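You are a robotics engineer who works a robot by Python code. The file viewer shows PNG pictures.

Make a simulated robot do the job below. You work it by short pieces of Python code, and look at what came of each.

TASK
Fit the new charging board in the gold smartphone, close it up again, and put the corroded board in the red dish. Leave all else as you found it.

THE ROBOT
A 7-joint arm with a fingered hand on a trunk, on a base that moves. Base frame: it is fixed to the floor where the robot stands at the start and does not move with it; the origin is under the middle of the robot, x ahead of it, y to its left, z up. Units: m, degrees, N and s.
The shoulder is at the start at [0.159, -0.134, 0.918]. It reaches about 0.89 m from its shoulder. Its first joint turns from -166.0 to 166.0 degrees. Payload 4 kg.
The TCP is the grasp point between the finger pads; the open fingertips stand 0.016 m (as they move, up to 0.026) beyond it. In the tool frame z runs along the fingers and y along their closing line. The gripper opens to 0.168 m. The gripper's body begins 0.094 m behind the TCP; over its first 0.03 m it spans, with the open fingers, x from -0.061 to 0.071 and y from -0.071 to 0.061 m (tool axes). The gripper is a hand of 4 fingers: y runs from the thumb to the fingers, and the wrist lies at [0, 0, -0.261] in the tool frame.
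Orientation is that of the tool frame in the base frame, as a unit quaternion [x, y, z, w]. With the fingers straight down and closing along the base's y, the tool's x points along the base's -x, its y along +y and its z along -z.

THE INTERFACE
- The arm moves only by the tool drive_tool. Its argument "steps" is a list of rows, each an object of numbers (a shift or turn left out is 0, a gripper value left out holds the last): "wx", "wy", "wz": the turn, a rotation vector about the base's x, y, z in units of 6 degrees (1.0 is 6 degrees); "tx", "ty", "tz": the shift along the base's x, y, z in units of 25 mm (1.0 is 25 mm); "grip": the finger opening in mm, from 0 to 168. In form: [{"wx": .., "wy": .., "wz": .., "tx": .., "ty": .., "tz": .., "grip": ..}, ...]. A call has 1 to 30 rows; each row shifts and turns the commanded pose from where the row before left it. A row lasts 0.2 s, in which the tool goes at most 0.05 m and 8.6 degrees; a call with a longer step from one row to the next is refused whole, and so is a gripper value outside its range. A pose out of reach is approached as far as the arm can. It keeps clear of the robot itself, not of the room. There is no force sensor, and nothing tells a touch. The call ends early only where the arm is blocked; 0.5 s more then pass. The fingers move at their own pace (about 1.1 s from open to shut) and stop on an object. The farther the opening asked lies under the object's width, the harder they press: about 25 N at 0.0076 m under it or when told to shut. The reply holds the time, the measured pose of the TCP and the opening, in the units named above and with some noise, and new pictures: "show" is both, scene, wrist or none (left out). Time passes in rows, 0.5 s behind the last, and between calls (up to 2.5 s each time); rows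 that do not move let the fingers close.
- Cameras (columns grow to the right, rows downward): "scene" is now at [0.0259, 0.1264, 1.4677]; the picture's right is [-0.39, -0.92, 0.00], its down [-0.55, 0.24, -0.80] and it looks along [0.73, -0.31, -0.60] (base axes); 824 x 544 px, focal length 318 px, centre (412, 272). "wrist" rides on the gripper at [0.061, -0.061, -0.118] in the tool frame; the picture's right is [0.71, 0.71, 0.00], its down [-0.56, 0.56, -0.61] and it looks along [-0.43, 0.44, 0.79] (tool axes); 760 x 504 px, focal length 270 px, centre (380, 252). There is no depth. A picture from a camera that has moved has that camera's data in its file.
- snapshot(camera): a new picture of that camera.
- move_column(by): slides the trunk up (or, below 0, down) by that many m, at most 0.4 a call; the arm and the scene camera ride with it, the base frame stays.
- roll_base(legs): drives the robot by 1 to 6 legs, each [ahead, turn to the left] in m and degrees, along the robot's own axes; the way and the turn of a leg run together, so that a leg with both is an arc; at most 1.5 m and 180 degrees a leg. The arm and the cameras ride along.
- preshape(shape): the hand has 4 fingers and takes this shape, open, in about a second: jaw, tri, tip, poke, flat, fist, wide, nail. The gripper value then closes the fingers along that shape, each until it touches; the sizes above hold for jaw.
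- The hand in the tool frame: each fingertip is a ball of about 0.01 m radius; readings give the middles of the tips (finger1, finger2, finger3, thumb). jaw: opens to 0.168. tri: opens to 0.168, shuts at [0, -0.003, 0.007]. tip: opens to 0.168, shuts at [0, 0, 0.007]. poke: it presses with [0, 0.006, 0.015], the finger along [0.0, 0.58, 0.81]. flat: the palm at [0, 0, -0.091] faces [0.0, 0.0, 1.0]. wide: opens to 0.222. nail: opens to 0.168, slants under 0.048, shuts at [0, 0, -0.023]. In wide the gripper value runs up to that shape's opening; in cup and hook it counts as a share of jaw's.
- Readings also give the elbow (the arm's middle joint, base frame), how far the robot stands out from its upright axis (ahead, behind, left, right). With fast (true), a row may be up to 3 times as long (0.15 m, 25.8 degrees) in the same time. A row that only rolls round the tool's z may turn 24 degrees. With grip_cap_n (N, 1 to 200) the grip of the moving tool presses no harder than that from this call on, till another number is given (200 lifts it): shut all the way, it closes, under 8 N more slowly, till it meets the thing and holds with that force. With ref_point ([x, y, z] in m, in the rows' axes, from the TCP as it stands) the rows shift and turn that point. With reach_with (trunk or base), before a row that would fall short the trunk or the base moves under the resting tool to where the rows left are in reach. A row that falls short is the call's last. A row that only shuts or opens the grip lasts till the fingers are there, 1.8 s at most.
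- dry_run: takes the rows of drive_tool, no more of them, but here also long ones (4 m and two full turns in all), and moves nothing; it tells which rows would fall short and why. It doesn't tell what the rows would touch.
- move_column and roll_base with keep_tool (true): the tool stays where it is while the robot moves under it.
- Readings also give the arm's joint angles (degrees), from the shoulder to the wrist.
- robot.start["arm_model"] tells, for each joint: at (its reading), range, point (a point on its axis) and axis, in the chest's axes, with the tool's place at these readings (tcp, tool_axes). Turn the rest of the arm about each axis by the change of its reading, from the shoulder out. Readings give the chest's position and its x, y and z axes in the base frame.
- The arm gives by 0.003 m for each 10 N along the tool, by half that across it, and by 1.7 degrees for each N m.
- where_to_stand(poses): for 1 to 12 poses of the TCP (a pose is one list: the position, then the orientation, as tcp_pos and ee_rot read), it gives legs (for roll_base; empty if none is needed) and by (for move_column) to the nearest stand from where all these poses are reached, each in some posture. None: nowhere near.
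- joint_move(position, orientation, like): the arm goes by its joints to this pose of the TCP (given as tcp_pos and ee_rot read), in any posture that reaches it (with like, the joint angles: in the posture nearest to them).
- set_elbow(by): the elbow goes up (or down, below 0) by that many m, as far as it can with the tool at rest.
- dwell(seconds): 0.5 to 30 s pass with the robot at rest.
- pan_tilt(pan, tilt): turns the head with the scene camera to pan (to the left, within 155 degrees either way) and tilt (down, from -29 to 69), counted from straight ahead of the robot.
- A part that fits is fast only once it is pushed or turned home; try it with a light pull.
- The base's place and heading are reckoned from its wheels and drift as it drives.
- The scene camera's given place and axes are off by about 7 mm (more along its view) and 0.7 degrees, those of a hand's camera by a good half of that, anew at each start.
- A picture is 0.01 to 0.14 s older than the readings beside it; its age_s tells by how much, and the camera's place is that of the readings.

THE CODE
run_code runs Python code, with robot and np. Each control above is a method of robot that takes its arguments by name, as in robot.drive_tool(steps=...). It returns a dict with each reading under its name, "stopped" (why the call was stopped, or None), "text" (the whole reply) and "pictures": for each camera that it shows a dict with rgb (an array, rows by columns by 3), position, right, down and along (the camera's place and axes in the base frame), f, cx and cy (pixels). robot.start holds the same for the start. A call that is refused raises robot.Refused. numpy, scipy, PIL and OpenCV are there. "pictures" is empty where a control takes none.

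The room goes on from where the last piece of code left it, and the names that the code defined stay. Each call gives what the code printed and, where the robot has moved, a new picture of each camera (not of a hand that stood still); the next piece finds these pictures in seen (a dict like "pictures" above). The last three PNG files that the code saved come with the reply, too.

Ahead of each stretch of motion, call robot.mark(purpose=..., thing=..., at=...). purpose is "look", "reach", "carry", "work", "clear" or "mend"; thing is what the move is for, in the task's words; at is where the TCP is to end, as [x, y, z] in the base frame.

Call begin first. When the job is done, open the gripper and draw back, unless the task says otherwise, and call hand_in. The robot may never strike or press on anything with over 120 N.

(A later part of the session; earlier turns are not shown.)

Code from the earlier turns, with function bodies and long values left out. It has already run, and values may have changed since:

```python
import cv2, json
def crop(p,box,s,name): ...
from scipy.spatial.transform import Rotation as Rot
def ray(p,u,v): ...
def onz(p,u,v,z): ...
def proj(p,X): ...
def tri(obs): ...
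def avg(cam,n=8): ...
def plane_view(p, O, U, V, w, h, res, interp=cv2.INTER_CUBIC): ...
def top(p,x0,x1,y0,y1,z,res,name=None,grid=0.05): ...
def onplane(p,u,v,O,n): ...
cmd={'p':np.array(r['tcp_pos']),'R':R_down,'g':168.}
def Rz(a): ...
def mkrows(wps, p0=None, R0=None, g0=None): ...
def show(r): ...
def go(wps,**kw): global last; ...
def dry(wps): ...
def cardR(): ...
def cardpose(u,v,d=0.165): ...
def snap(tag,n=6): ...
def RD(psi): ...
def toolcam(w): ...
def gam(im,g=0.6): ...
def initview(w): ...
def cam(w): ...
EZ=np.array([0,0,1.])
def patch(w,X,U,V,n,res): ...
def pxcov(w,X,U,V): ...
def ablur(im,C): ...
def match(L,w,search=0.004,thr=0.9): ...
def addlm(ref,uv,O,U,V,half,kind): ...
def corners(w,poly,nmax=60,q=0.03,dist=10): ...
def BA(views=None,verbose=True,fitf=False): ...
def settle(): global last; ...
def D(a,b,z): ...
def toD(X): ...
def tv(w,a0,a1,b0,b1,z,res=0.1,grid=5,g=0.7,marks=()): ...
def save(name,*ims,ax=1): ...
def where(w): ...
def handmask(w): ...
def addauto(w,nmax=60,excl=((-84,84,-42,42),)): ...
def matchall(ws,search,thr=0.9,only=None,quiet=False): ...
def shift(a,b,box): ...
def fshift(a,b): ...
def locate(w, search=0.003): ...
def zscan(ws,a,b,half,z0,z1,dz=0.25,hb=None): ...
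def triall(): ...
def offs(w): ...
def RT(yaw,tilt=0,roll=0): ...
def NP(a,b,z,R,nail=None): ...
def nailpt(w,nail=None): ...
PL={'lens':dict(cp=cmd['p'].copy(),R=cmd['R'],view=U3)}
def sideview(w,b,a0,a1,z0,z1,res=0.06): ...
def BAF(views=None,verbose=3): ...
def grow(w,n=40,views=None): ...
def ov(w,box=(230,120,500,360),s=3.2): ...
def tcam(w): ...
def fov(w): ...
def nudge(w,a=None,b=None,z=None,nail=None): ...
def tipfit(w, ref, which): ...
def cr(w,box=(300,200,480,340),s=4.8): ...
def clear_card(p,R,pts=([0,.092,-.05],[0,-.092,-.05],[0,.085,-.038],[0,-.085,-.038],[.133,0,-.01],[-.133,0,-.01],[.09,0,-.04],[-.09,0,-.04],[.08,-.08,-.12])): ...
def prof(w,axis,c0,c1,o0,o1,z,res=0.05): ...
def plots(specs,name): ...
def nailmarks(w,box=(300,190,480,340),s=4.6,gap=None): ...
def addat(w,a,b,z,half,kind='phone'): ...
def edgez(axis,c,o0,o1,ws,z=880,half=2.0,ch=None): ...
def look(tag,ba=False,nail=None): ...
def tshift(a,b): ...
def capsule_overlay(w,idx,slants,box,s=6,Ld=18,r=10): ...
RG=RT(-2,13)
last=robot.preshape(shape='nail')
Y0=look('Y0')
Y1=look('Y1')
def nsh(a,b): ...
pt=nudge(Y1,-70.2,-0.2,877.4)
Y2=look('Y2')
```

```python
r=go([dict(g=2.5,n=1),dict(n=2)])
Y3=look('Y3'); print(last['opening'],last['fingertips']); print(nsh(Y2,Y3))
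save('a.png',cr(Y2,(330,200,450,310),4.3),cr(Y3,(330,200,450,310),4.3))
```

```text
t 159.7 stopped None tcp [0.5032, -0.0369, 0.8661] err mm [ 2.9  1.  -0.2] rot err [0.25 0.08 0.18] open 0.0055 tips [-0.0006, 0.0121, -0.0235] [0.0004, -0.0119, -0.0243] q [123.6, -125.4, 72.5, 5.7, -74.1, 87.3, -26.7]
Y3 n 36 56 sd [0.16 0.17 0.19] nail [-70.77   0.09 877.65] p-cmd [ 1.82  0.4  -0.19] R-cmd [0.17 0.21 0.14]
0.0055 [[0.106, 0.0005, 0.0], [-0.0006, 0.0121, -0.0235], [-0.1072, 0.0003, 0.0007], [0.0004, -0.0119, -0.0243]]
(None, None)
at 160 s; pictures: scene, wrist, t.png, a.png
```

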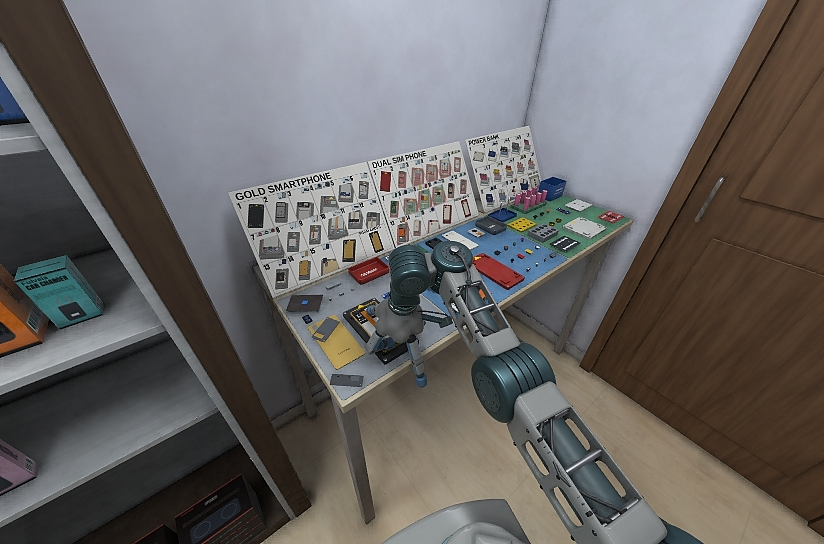

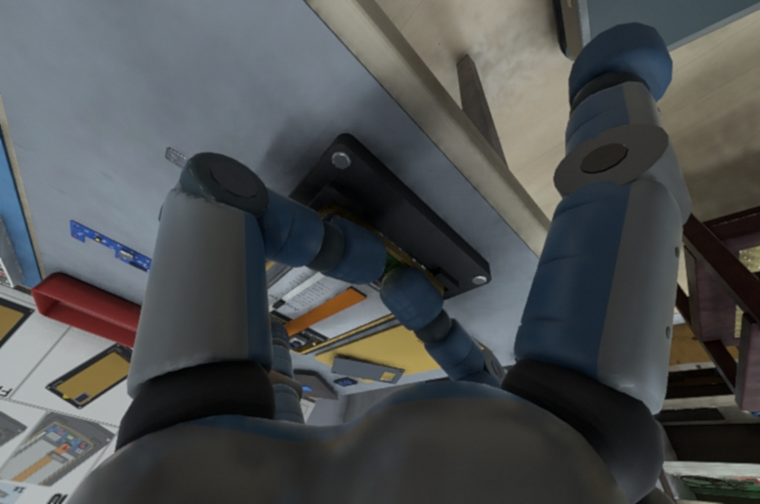

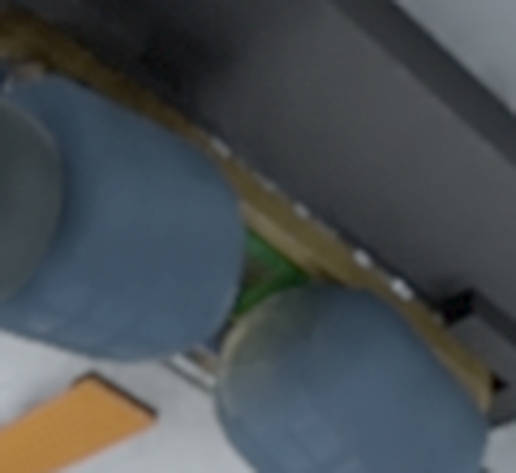

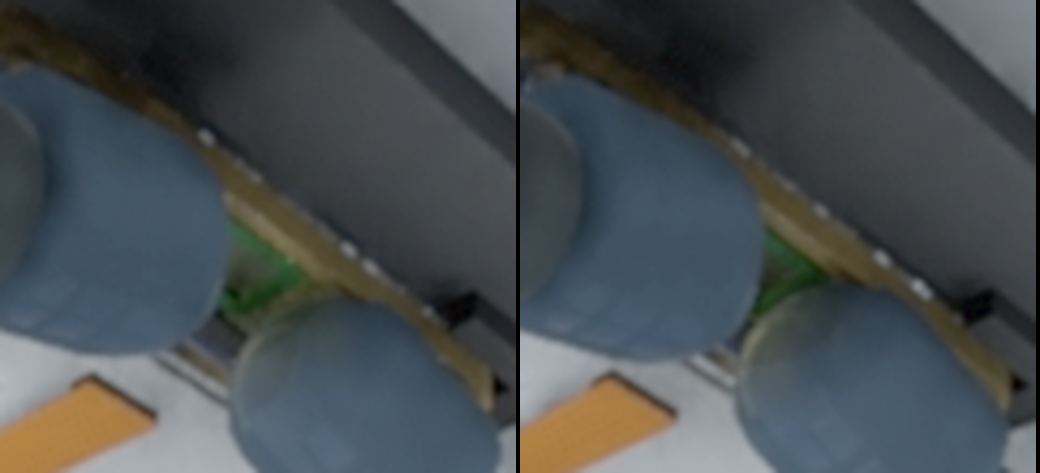

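```python
p0=cmd['p'].copy()
robot.mark(purpose='work',thing='green USB gasket',at=list(p0+EZ*0.013))
r=go([dict(p=p0+EZ*0.005,step=0.0025),dict(p=p0+EZ*0.013,step=0.004)])
Y4=look('Y4'); print(last['opening'],last['fingertips'])
save('a.png',cr(Y3,(330,200,450,310),4.3),cr(Y4,(330,200,450,310),4.3))
```

```text
t 160.9 stopped None tcp [0.5023, -0.0371, 0.8779] err mm [ 2.   0.8 -1.4] rot err [0.23 0.19 0.18] open 0.0001 tips [0.0006, 0.007, -0.0215] [0.0008, -0.0014, -0.0348] q [122.8, -124.8, 69.8, 8.4, -73.9, 87.3, -26.8]
Y4 n 41 59 sd [0.13 0.09 0.18] nail [-71.31   0.03 889.43] p-cmd [ 1.31  0.18 -1.41] R-cmd [0.09 0.26 0.1 ]
0.0001 [[0.0973, -0.0008, 0.0047], [0.0006, 0.007, -0.0215], [-0.0996, -0.0006, 0.003], [0.0008, -0.0014, -0.0348]]
at 161 s; pictures: scene, wrist, t.png, a.png
```

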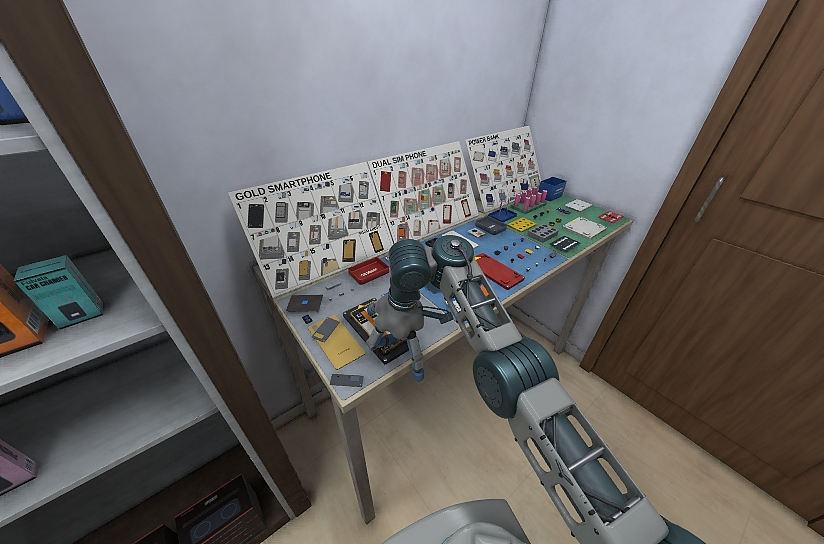

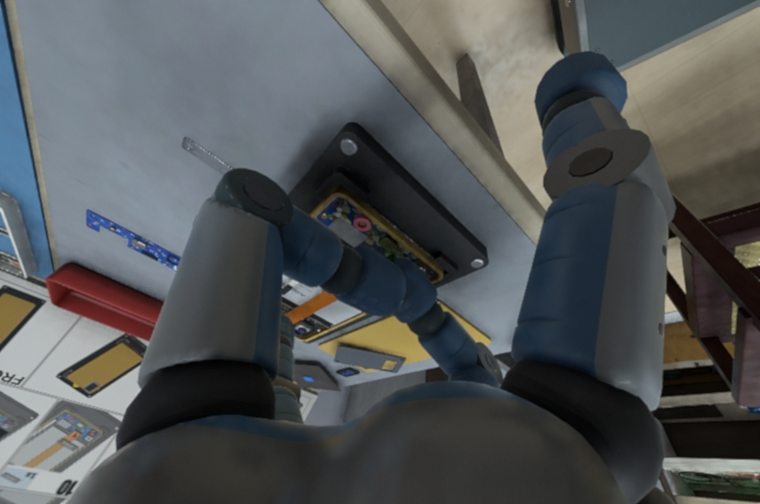

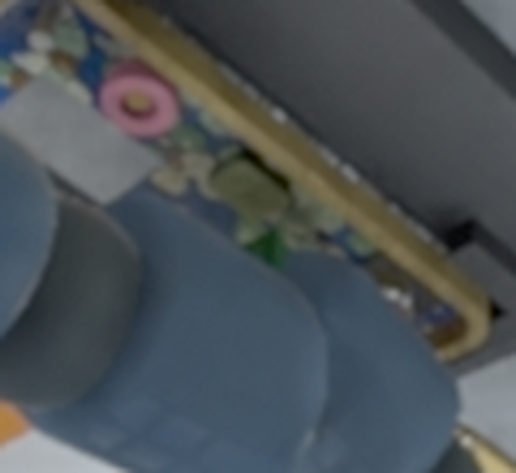

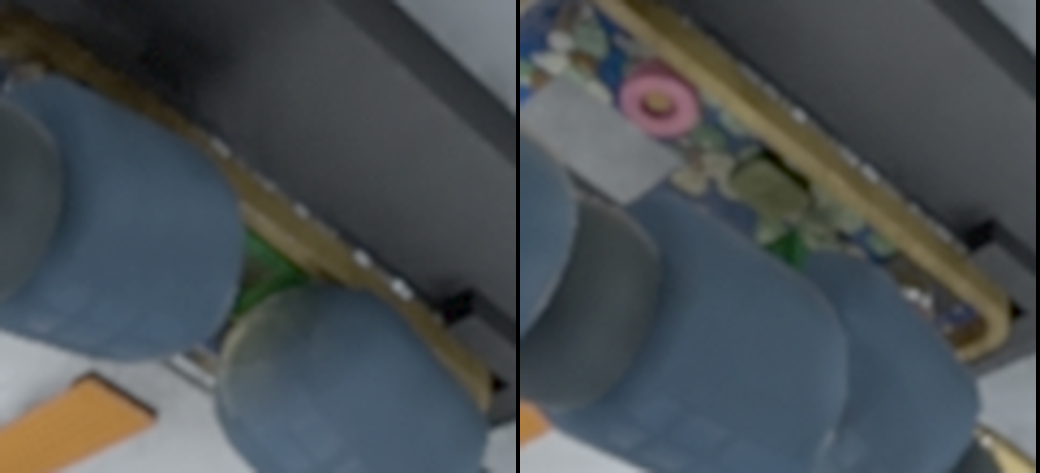

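```python
Y5=look('Y5'); print(last['opening'],last['fingertips'])
def toolproj(w,P):
    return proj(cam(w),[w['p']+w['R'].apply(np.array(p)/1e3) for p in P])
box=(360,225,430,290); s=14
im=np.array(crop(gam(Y5['rgb'],0.55),box,s,'/tmp/t.png')).copy()
im2=im.copy()
for x,col in((4,(255,0,0)),(8,(255,255,0))):
    for y in(-8,-4,0,4):
        for z in(-24,-20,-16,-12,-8):
            uv=((toolproj(Y5,[(x,y,z)])[0]-box[:2])*s).astype(int)
            cv2.circle(im2,tuple(uv),3,col,-1)
            if x==4: cv2.putText(im2,'%d,%d'%(y,z),tuple(uv+4),0,0.4,col,1)
save('a.png',im); save('b.png',im2)
sc=robot.snapshot(camera='scene')['pictures']['scene']
save('c.png',np.array(crop(sc['rgb'],(350,300,440,385),10,'/tmp/t.png')))
```

```text
Y5 n 41 60 sd [0.13 0.09 0.18] nail [-71.3    0.03 889.43] p-cmd [ 1.31  0.19 -1.42] R-cmd [0.09 0.26 0.1 ]
0.0001 [[0.0973, -0.0008, 0.0047], [0.0006, 0.007, -0.0215], [-0.0996, -0.0006, 0.003], [0.0008, -0.0014, -0.0348]]
at 161 s; pictures: b.png, t.png, c.png
```

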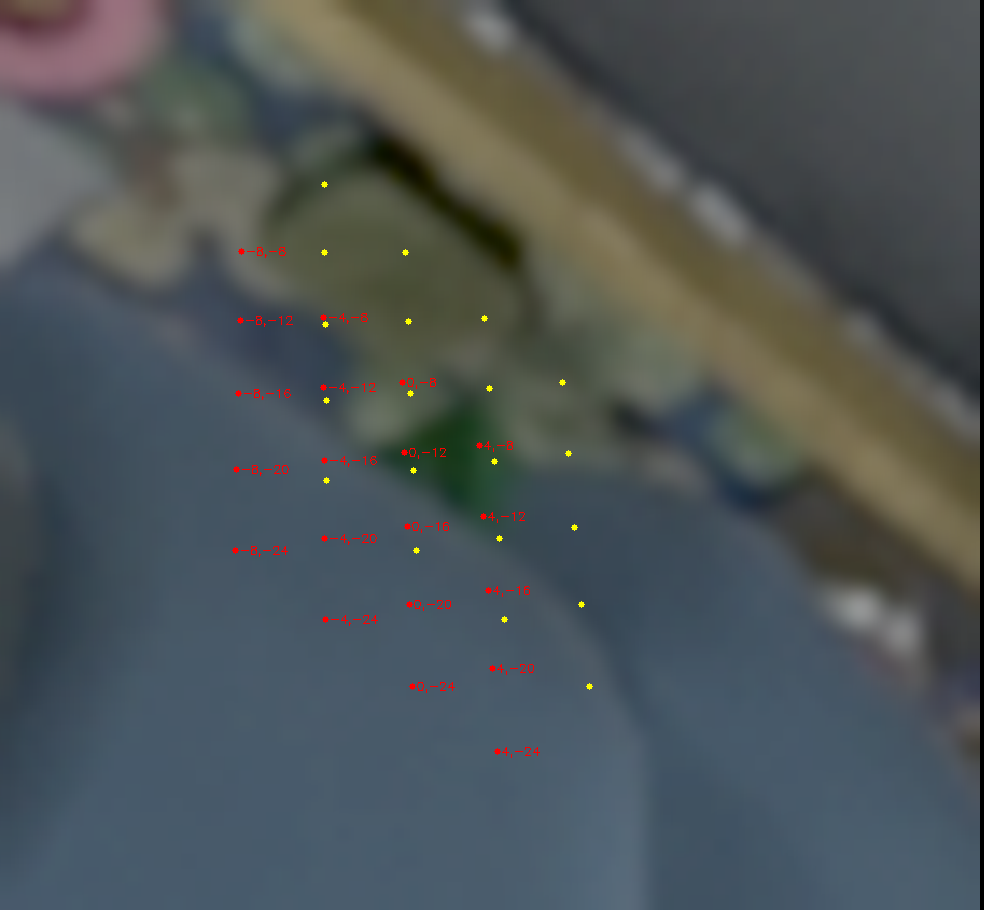

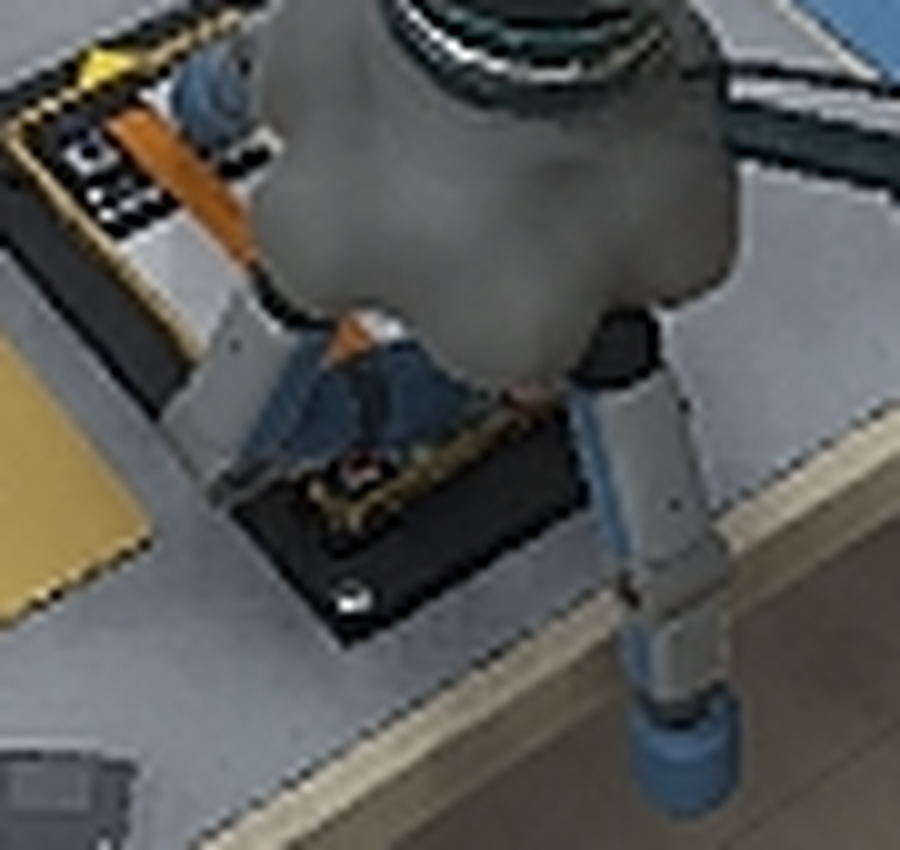

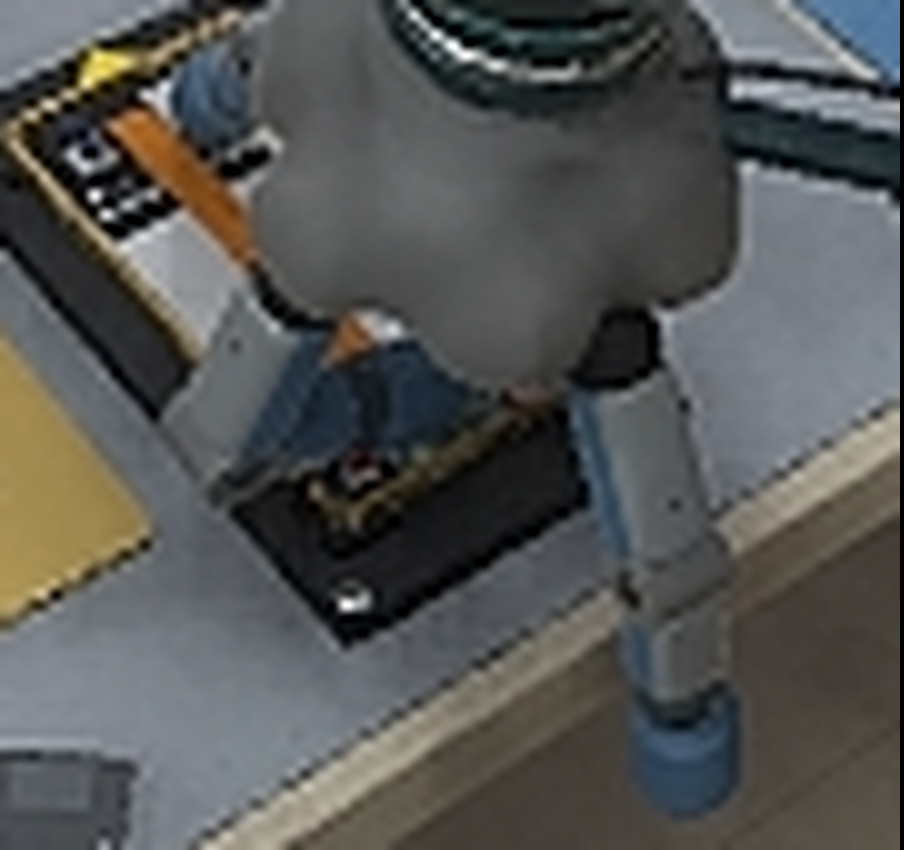

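```python
PL['gasket']=dict(grip=Y3,lift=Y4,orig=Y2,R=RG)
RG2=RT(-2,16)
o=np.array([2.2,0.2,-0.8])/1e3
pt=NP(-58,-112,866,RG2)-o
robot.mark(purpose='carry',thing='green USB gasket',at=list(pt))
wps=[dict(p=NP(-70,-20,895,RG)-o,step=0.012),dict(p=NP(-60,-100,893,RG2)-o,R=RG2,step=0.02),dict(p=NP(-58,-112,880,RG2)-o,step=0.01),dict(p=pt,step=0.006)]
dry(wps)
r=go(wps)
Y6=look('Y6'); print(last['opening'],last['fingertips'])
save('a.png',cr(Y5,(330,200,450,310),4.3),cr(Y6,(330,200,450,310),4.3))
```

```text
every row is in reach
fingertips at the last pose, as now bent (base frame): [[0.454, -0.162, 0.822], [0.537, -0.137, 0.875], [0.638, -0.12, 0.879], [0.534, -0.144, 0.888]]
t 163.8 stopped None tcp [0.5442, -0.1398, 0.8556] err mm [2.6 2.9 0.1] rot err [ 0.31 -0.05 -0.12] open 0.0001 tips [-0.0004, 0.009, -0.0194] [0.0004, -0.003, -0.0271] q [123.5, -114.1, 75.5, 3.4, -58.9, 82.7, -52.8]
Y6 n 13 46 sd [0.35 0.43 0.42] nail [ -57.81 -110.45  866.8 ] p-cmd [2.   1.79 0.01] R-cmd [ 0.19 -0.03 -0.04]
0.0001 [[0.1109, 0.0002, -0.0025], [-0.0004, 0.009, -0.0194], [-0.1106, 0.0002, -0.0027], [0.0004, -0.003, -0.0271]]
at 165 s; pictures: scene, wrist, t.png, a.png
```

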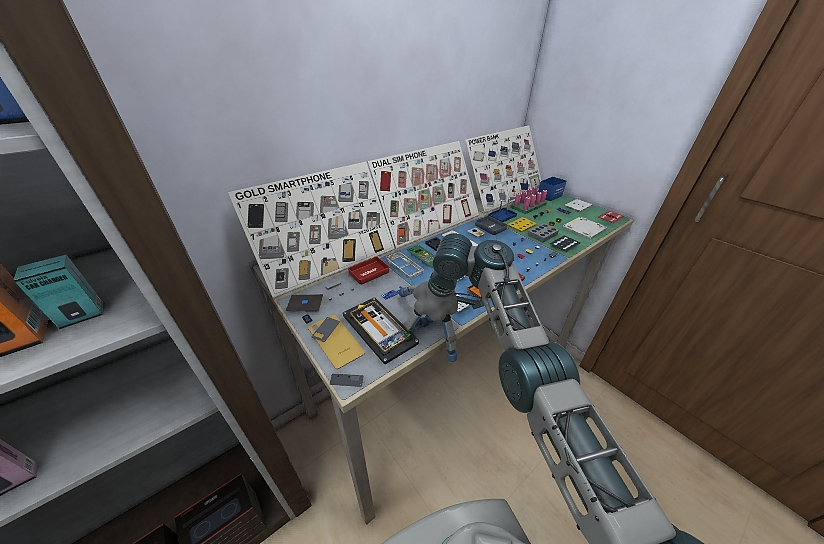

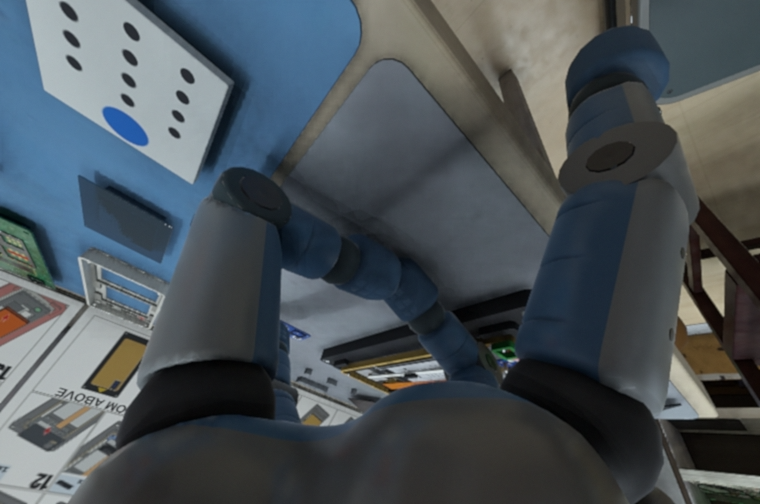

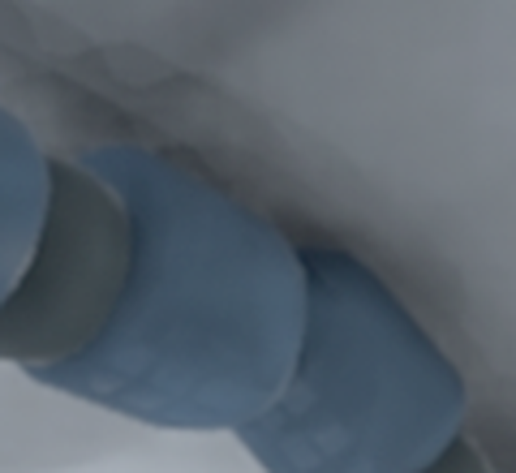

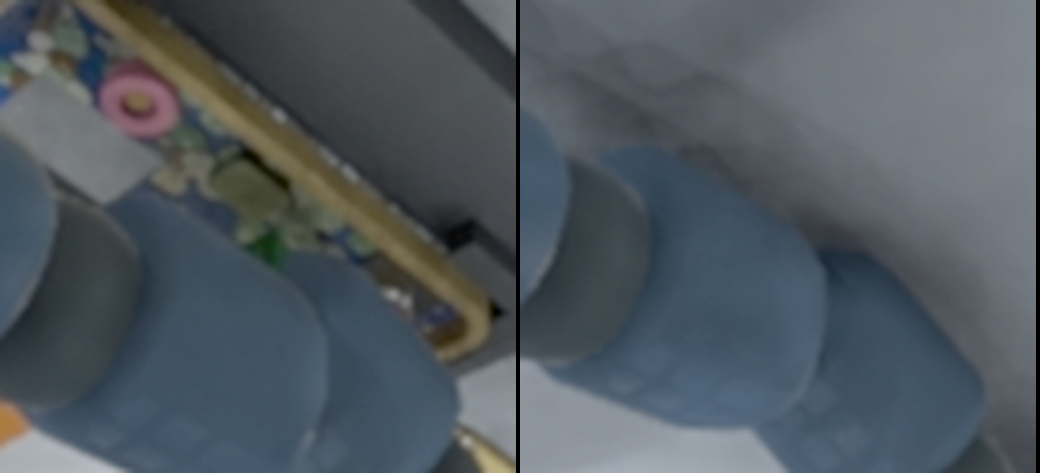

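```python
save('a.png',cr(Y6,(470,320,540,385),12))
sc=robot.snapshot(camera='scene')['pictures']['scene']
save('c.png',np.array(crop(sc['rgb'],(345,290,465,385),8,'/tmp/t.png')))
save('b.png',tv(Y5,-85,-45,-42,40,879.5,res=0.08))
```

```text
at 167 s; pictures: t.png, c.png, b.png
```

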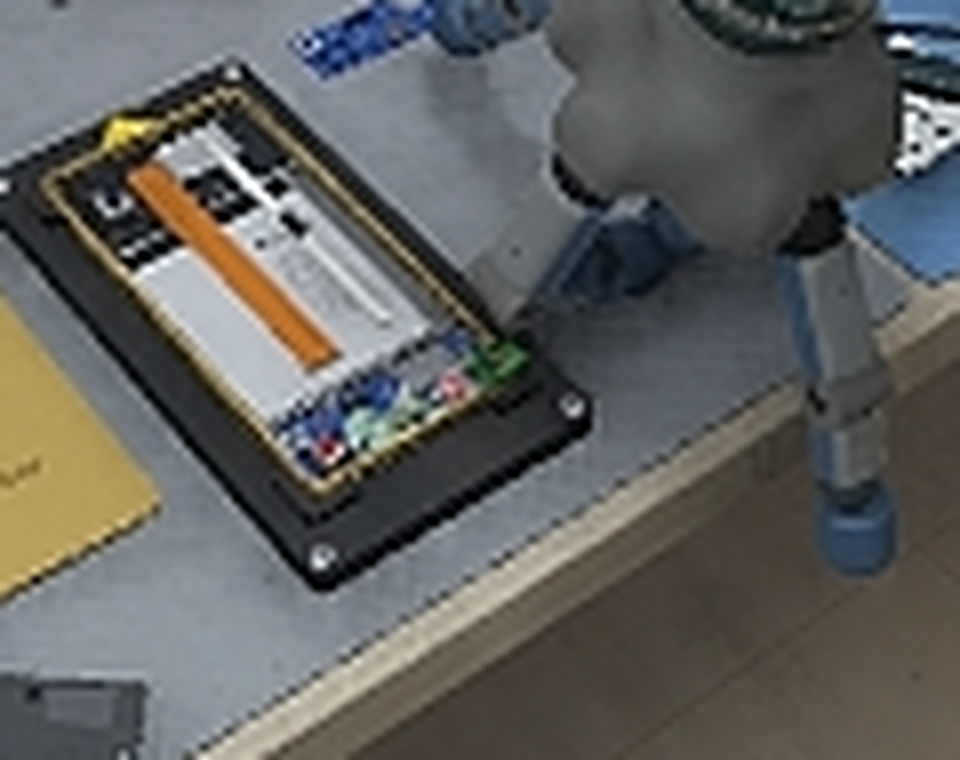

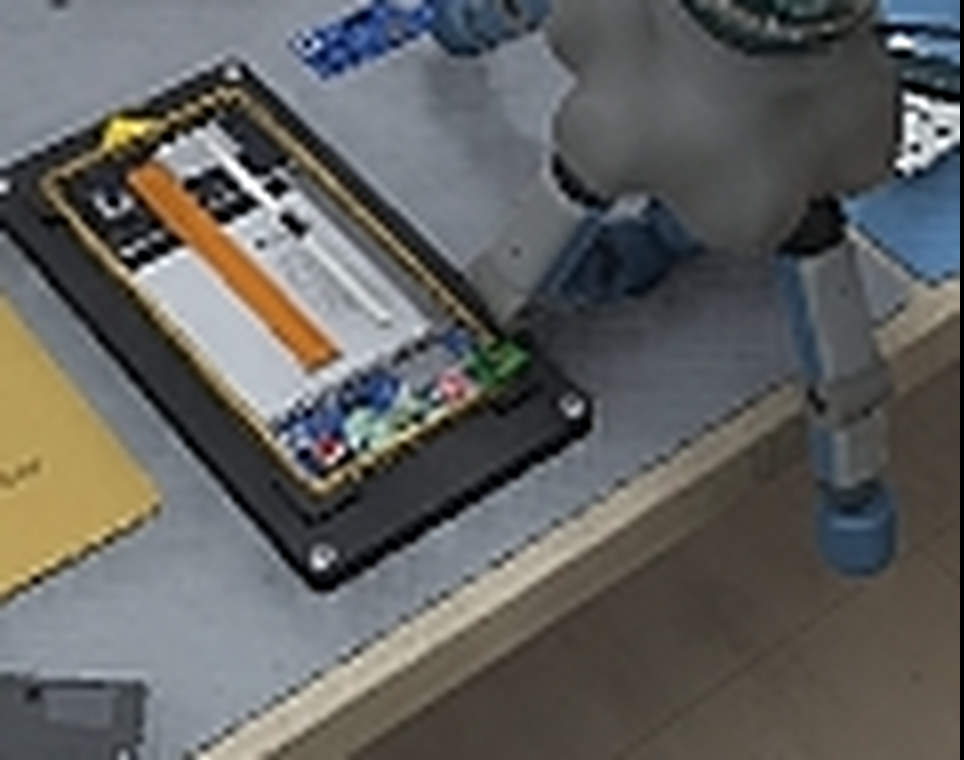

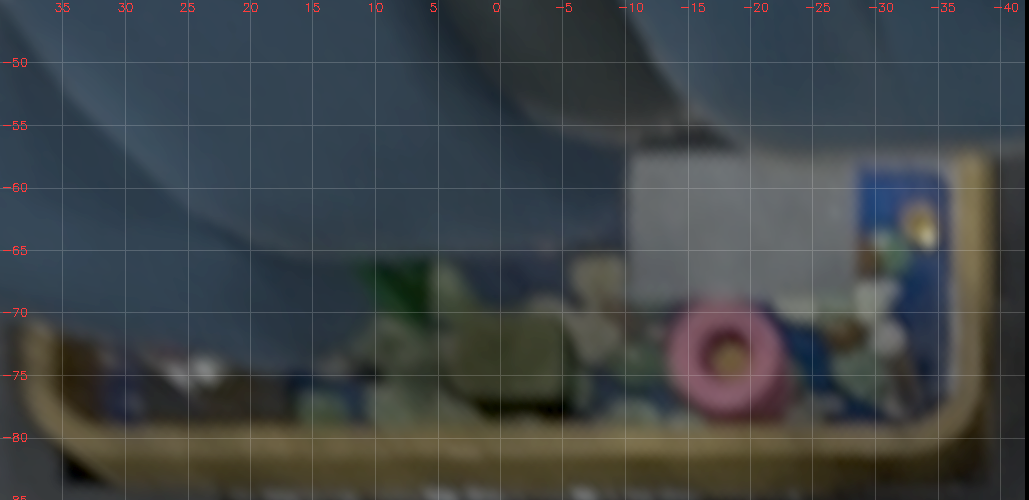

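```python
robot.mark(purpose='mend',thing='green USB gasket',at=list(NP(-66,-45,905,RG)))
o=np.array([2.0,0.6,-0.8])/1e3
r=go([dict(p=NP(-58,-110,890,RG2)-o,g=14,step=0.015),dict(p=NP(-60,-50,908,RG)-o,R=RG,step=0.025)])
Y7=look('Y7'); print(last['opening'],last['fingertips'])
save('a.png',cr(Y6,(470,320,540,385),7),cr(Y7,(370,190,460,270),6))
save('b.png',tv(Y7,-95,-50,-55,10,882,res=0.07))
```

```text
t 168.8 stopped None tcp [0.5247, -0.0824, 0.8942] err mm [ 1.3  1.4 -3.1] rot err [-0.04 -0.18 -0.09] open 0.0136 tips [-0.0004, 0.0169, -0.0233] [-0.0001, -0.0158, -0.0229] q [122.2, -120.1, 65.8, 13.5, -58.7, 86.1, -45.9]
Y7 n 41 61 sd [0.09 0.17 0.16] nail [-60.85 -49.35 906.81] p-cmd [ 1.04  0.99 -1.99] R-cmd [-0.09 -0.13 -0.02]
0.0136 [[0.1236, 0.0006, -0.0132], [-0.0004, 0.0169, -0.0233], [-0.1235, -0.0008, -0.0129], [-0.0001, -0.0158, -0.0229]]
at 169 s; pictures: scene, wrist, t.png, a.png, b.png
```

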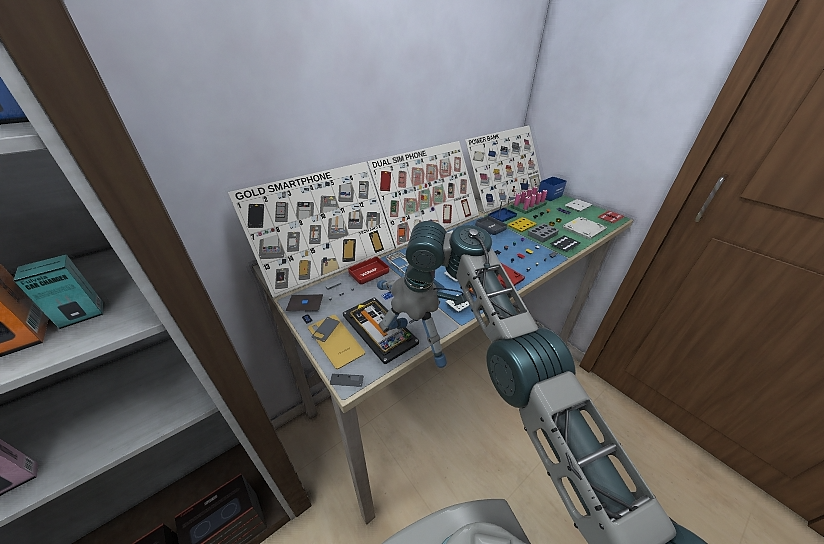

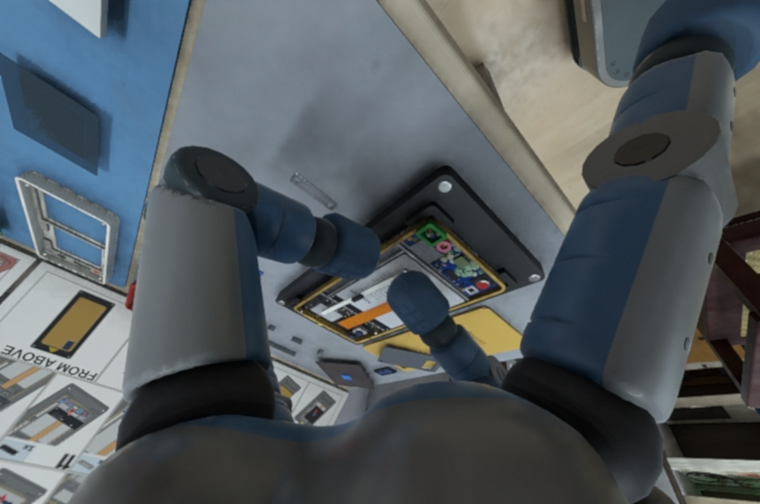

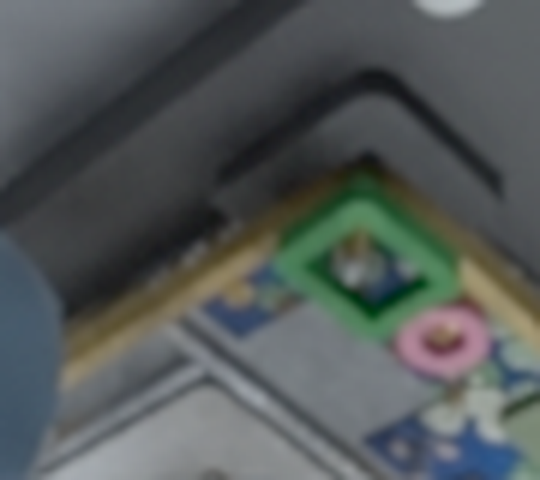

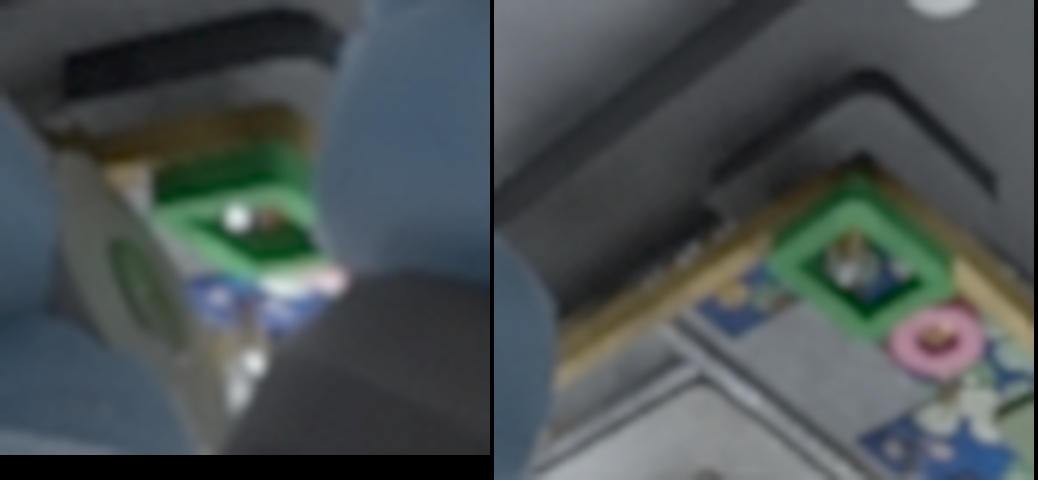

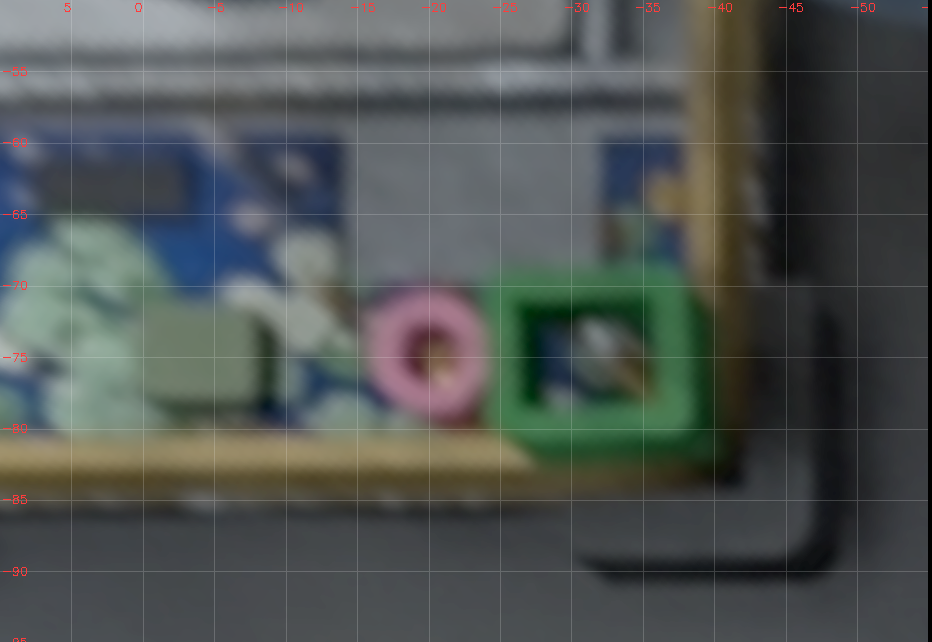

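```python
from scipy.optimize import least_squares
def fitrect(obs,sa,sb,x0):
    C=np.array([[1,-1,0],[-1,-1,0],[-1,1,0],[1,1,0]])*np.array([sa/2,sb/2,0])
    def pts(x): return [D(*(x[:3]+Rot.from_rotvec(x[3:],degrees=True).apply(c))) for c in C]
    def res(x):
        P=pts(x); r=[]
        for w,uv in obs:
            q=proj(cam(w),P)
            for i,u in enumerate(uv):
                if u is not None: r+=list(q[i]-u)
        return np.array(r)
    s=least_squares(res,x0); return s.x,np.round(s.fun,2),[np.round(toD(p),1) for p in pts(s.x)]
u7=[np.array([370,190])+np.array(p)/6 for p in[(275,262),(360,188),(460,272),(372,343)]]
u6=[np.array([470,320])+np.array(p)/7 if p else None for p in[(150,211),(292,180),None,(250,287)]]
print(fitrect([(Y7,u7),(Y6,u6)],11.9,14.3,np.array([-74,-31,882,0,0,0.])))
```

```text
(array([-76.7387, -33.1914, 884.3731,  -2.1623,  -4.4201,   1.7514]), array([-1.8 , -0.22,  0.82, -0.37,  2.31,  0.55,  0.03,  0.03, -1.22,  0.92, -0.1 , -0.34, -0.05, -0.6 ]), [array([-70.6, -40.1, 885.1]), array([-82.5, -40.5, 884.2]), array([-82.9, -26.2, 883.6]), array([-71. , -25.9, 884.6])])
at 169 s; pictures: none, as the robot has not moved
```

```python
RG0=RT(0,13)
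o=np.array([1.6,0.8,-1.2])/1e3
pt=NP(-75.5,-32.8,890,RG0)-o
robot.mark(purpose='mend',thing='green USB gasket',at=list(NP(-76,-32.8,881,RG0)))
r=go([dict(p=pt+EZ*0.005,R=RG0,step=0.015),dict(p=pt,n=1)])
Y8=look('Y8'); print(last['opening'],last['fingertips'])
save('a.png',nailmarks(Y8,(340,200,440,300),7))
save('b.png',tv(Y8,-90,-62,-47,-17,883.8,res=0.06),tv(Y7,-90,-62,-47,-17,883.8,res=0.06))
save('c.png',tv(Y6,-90,-62,-47,-17,883.8,res=0.06))
```

```text
t 169.8 stopped None tcp [0.5055, -0.0688, 0.8771] err mm [ 1.1  2.5 -2.6] rot err [ 0.13 -0.07  0.36] open 0.0136 tips [-0.0004, 0.0169, -0.0233] [-0.0001, -0.0158, -0.0229] q [129.4, -126.7, 68.8, 10.8, -63.7, 85.5, -43.8]
Y8 n 50 57 sd [0.14 0.14 0.18] nail [-76.22 -32.3  889.96] p-cmd [ 0.76  1.12 -1.24] R-cmd [0.03 0.04 0.24]
0.0136 [[0.1236, 0.0006, -0.0132], [-0.0004, 0.0169, -0.0233], [-0.1235, -0.0008, -0.0129], [-0.0001, -0.0158, -0.0229]]
at 170 s; pictures: scene, wrist, a.png, b.png, c.png
```

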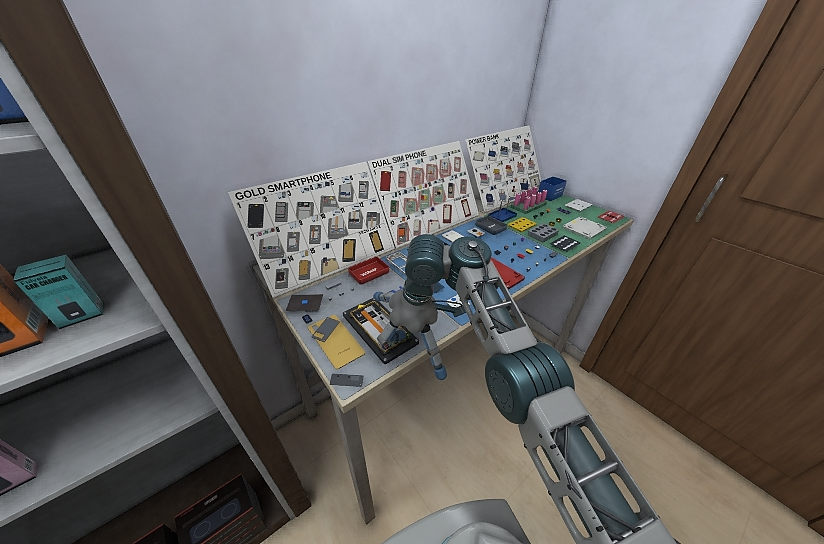

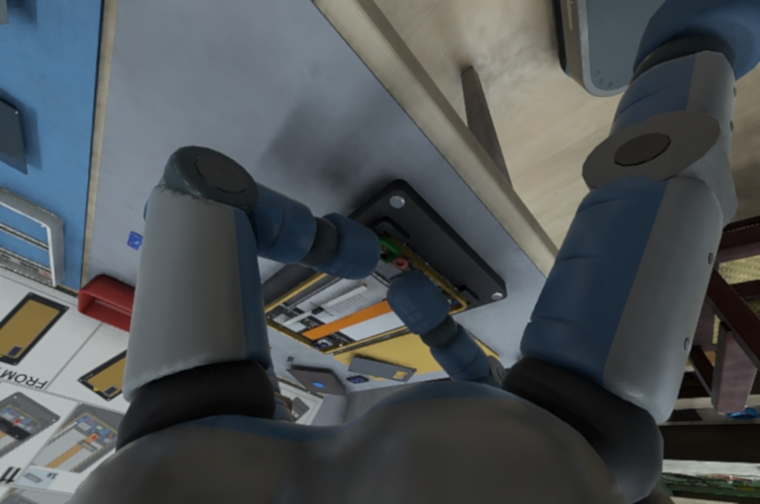

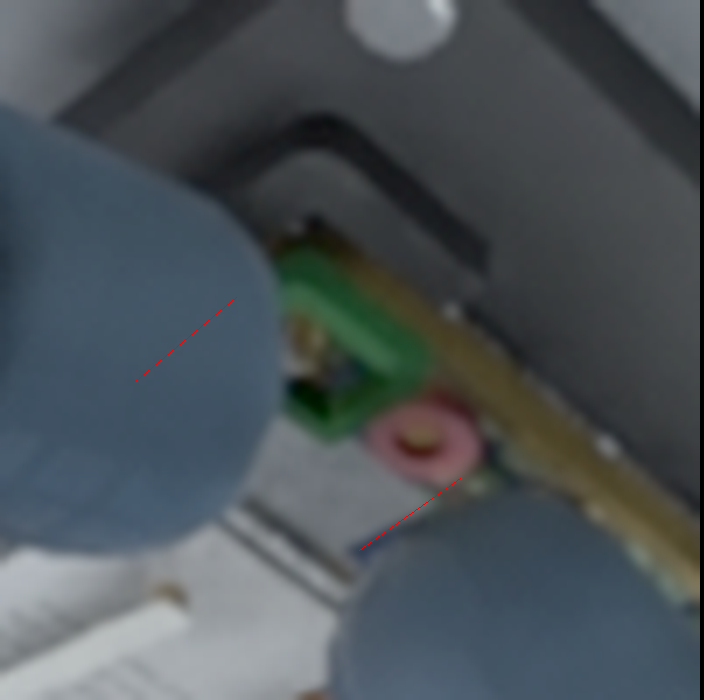

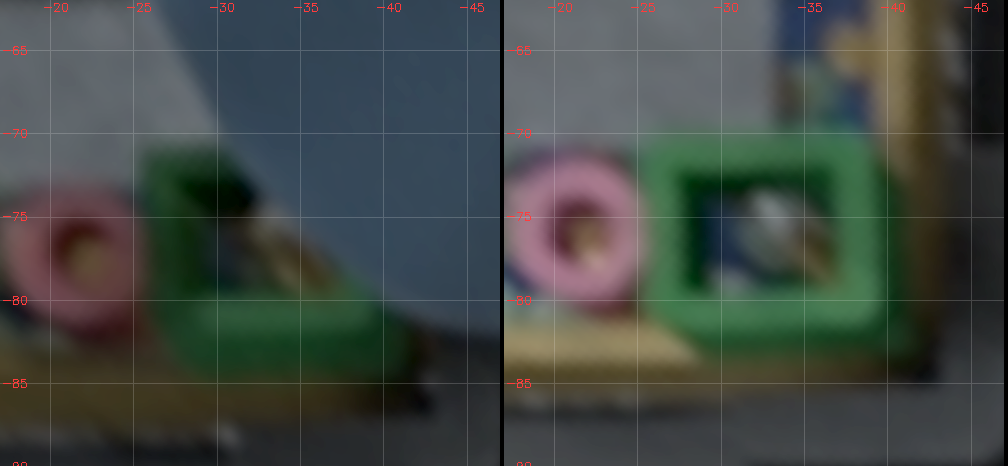

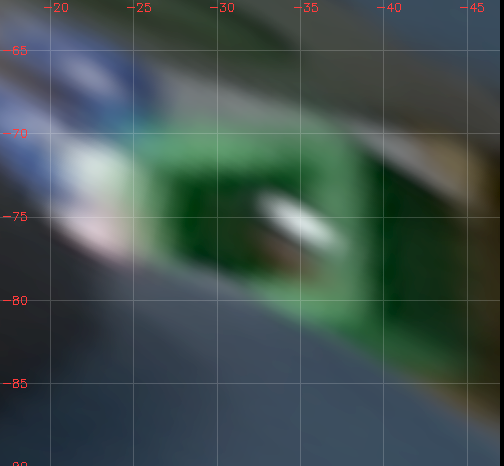

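```python
pt=nudge(Y8,-76.4,-32.9,880.4)
r=go([dict(p=pt+EZ*0.003,step=0.003),dict(p=pt,step=0.002)])
Y9=look('Y9'); print(last['opening'],last['fingertips']); print(nsh(Y8,Y9))
save('a.png',nailmarks(Y9,(340,200,440,300),7))
```

```text
t 171.2 stopped None tcp [0.5069, -0.0708, 0.8686] err mm [ 2.5  1.1 -1.5] rot err [ 0.25 -0.06  0.38] open 0.0137 tips [0.0002, 0.0159, -0.0232] [-0.0001, -0.0158, -0.0229] q [129.5, -126.6, 70.8, 8.9, -63.8, 85.4, -43.9]
Y9 n 50 53 sd [0.15 0.14 0.17] nail [-75.21 -34.03 880.43] p-cmd [ 2.18  0.36 -1.21] R-cmd [0.13 0.15 0.35]
0.0137 [[0.1236, 0.0006, -0.0132], [0.0002, 0.0159, -0.0232], [-0.1235, -0.0008, -0.0129], [-0.0001, -0.0158, -0.0229]]
((array([-0.09,  0.23]), 0.99), (array([-0.61,  0.8 ]), 0.88))
at 171 s; pictures: scene, wrist, t.png, a.png
```

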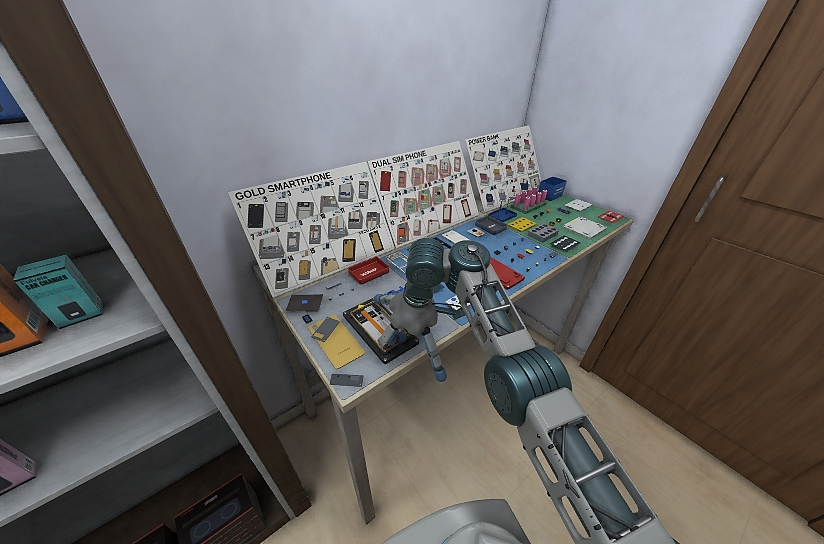

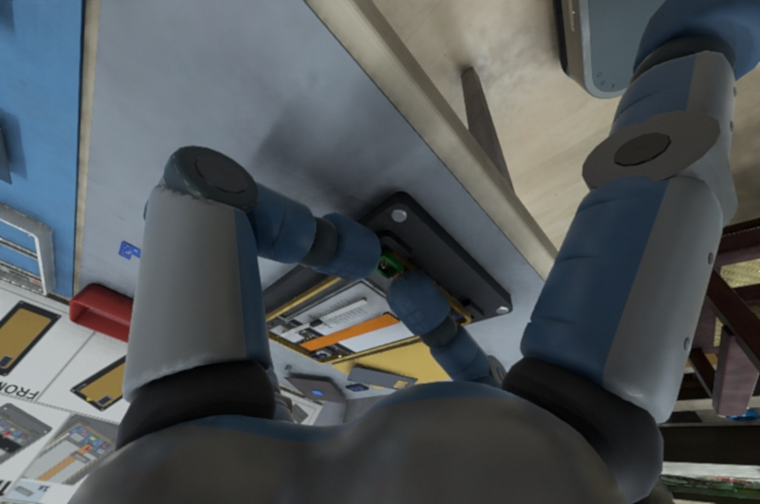

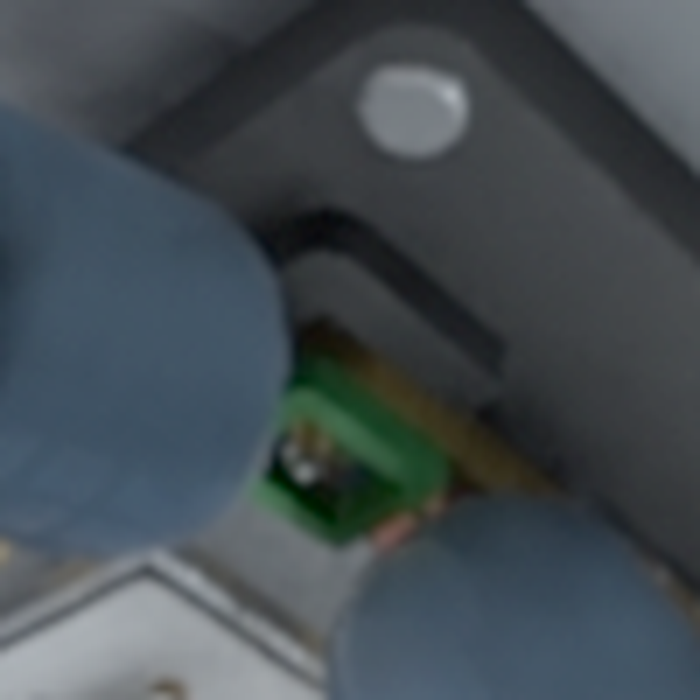

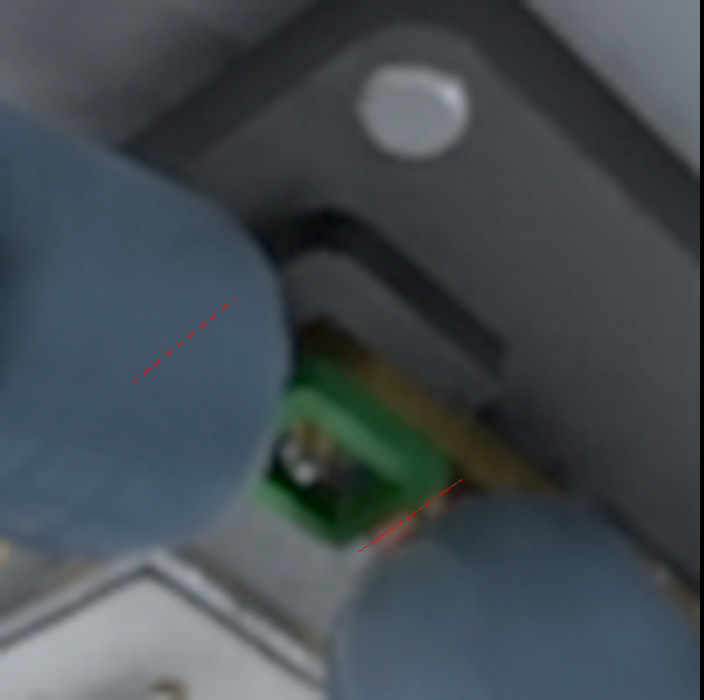

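```python
r=go([dict(g=3,n=1),dict(n=3)],grip_cap_n=2)
Y10=look('Y10'); print(last['opening'],last['fingertips'])
save('a.png',cr(Y9,(340,210,440,300),5.2),cr(Y10,(340,210,440,300),5.2))
```

```text
t 172.6 stopped None tcp [0.5068, -0.0708, 0.8688] err mm [ 2.4  1.1 -1.3] rot err [ 0.15 -0.07  0.25] open 0.0059 tips [-0.0005, 0.0126, -0.0231] [-0.0003, -0.0114, -0.0228] q [129.5, -126.6, 70.8, 8.9, -63.8, 85.4, -43.8]
Y10 n 53 54 sd [0.13 0.13 0.16] nail [-74.75 -33.96 880.32] p-cmd [ 2.61  0.53 -1.33] R-cmd [0.12 0.12 0.3 ]
0.0059 [[0.1156, 0.0002, -0.0065], [-0.0005, 0.0126, -0.0231], [-0.1171, 0.0003, -0.0073], [-0.0003, -0.0114, -0.0228]]
at 173 s; pictures: scene, wrist, t.png, a.png
```

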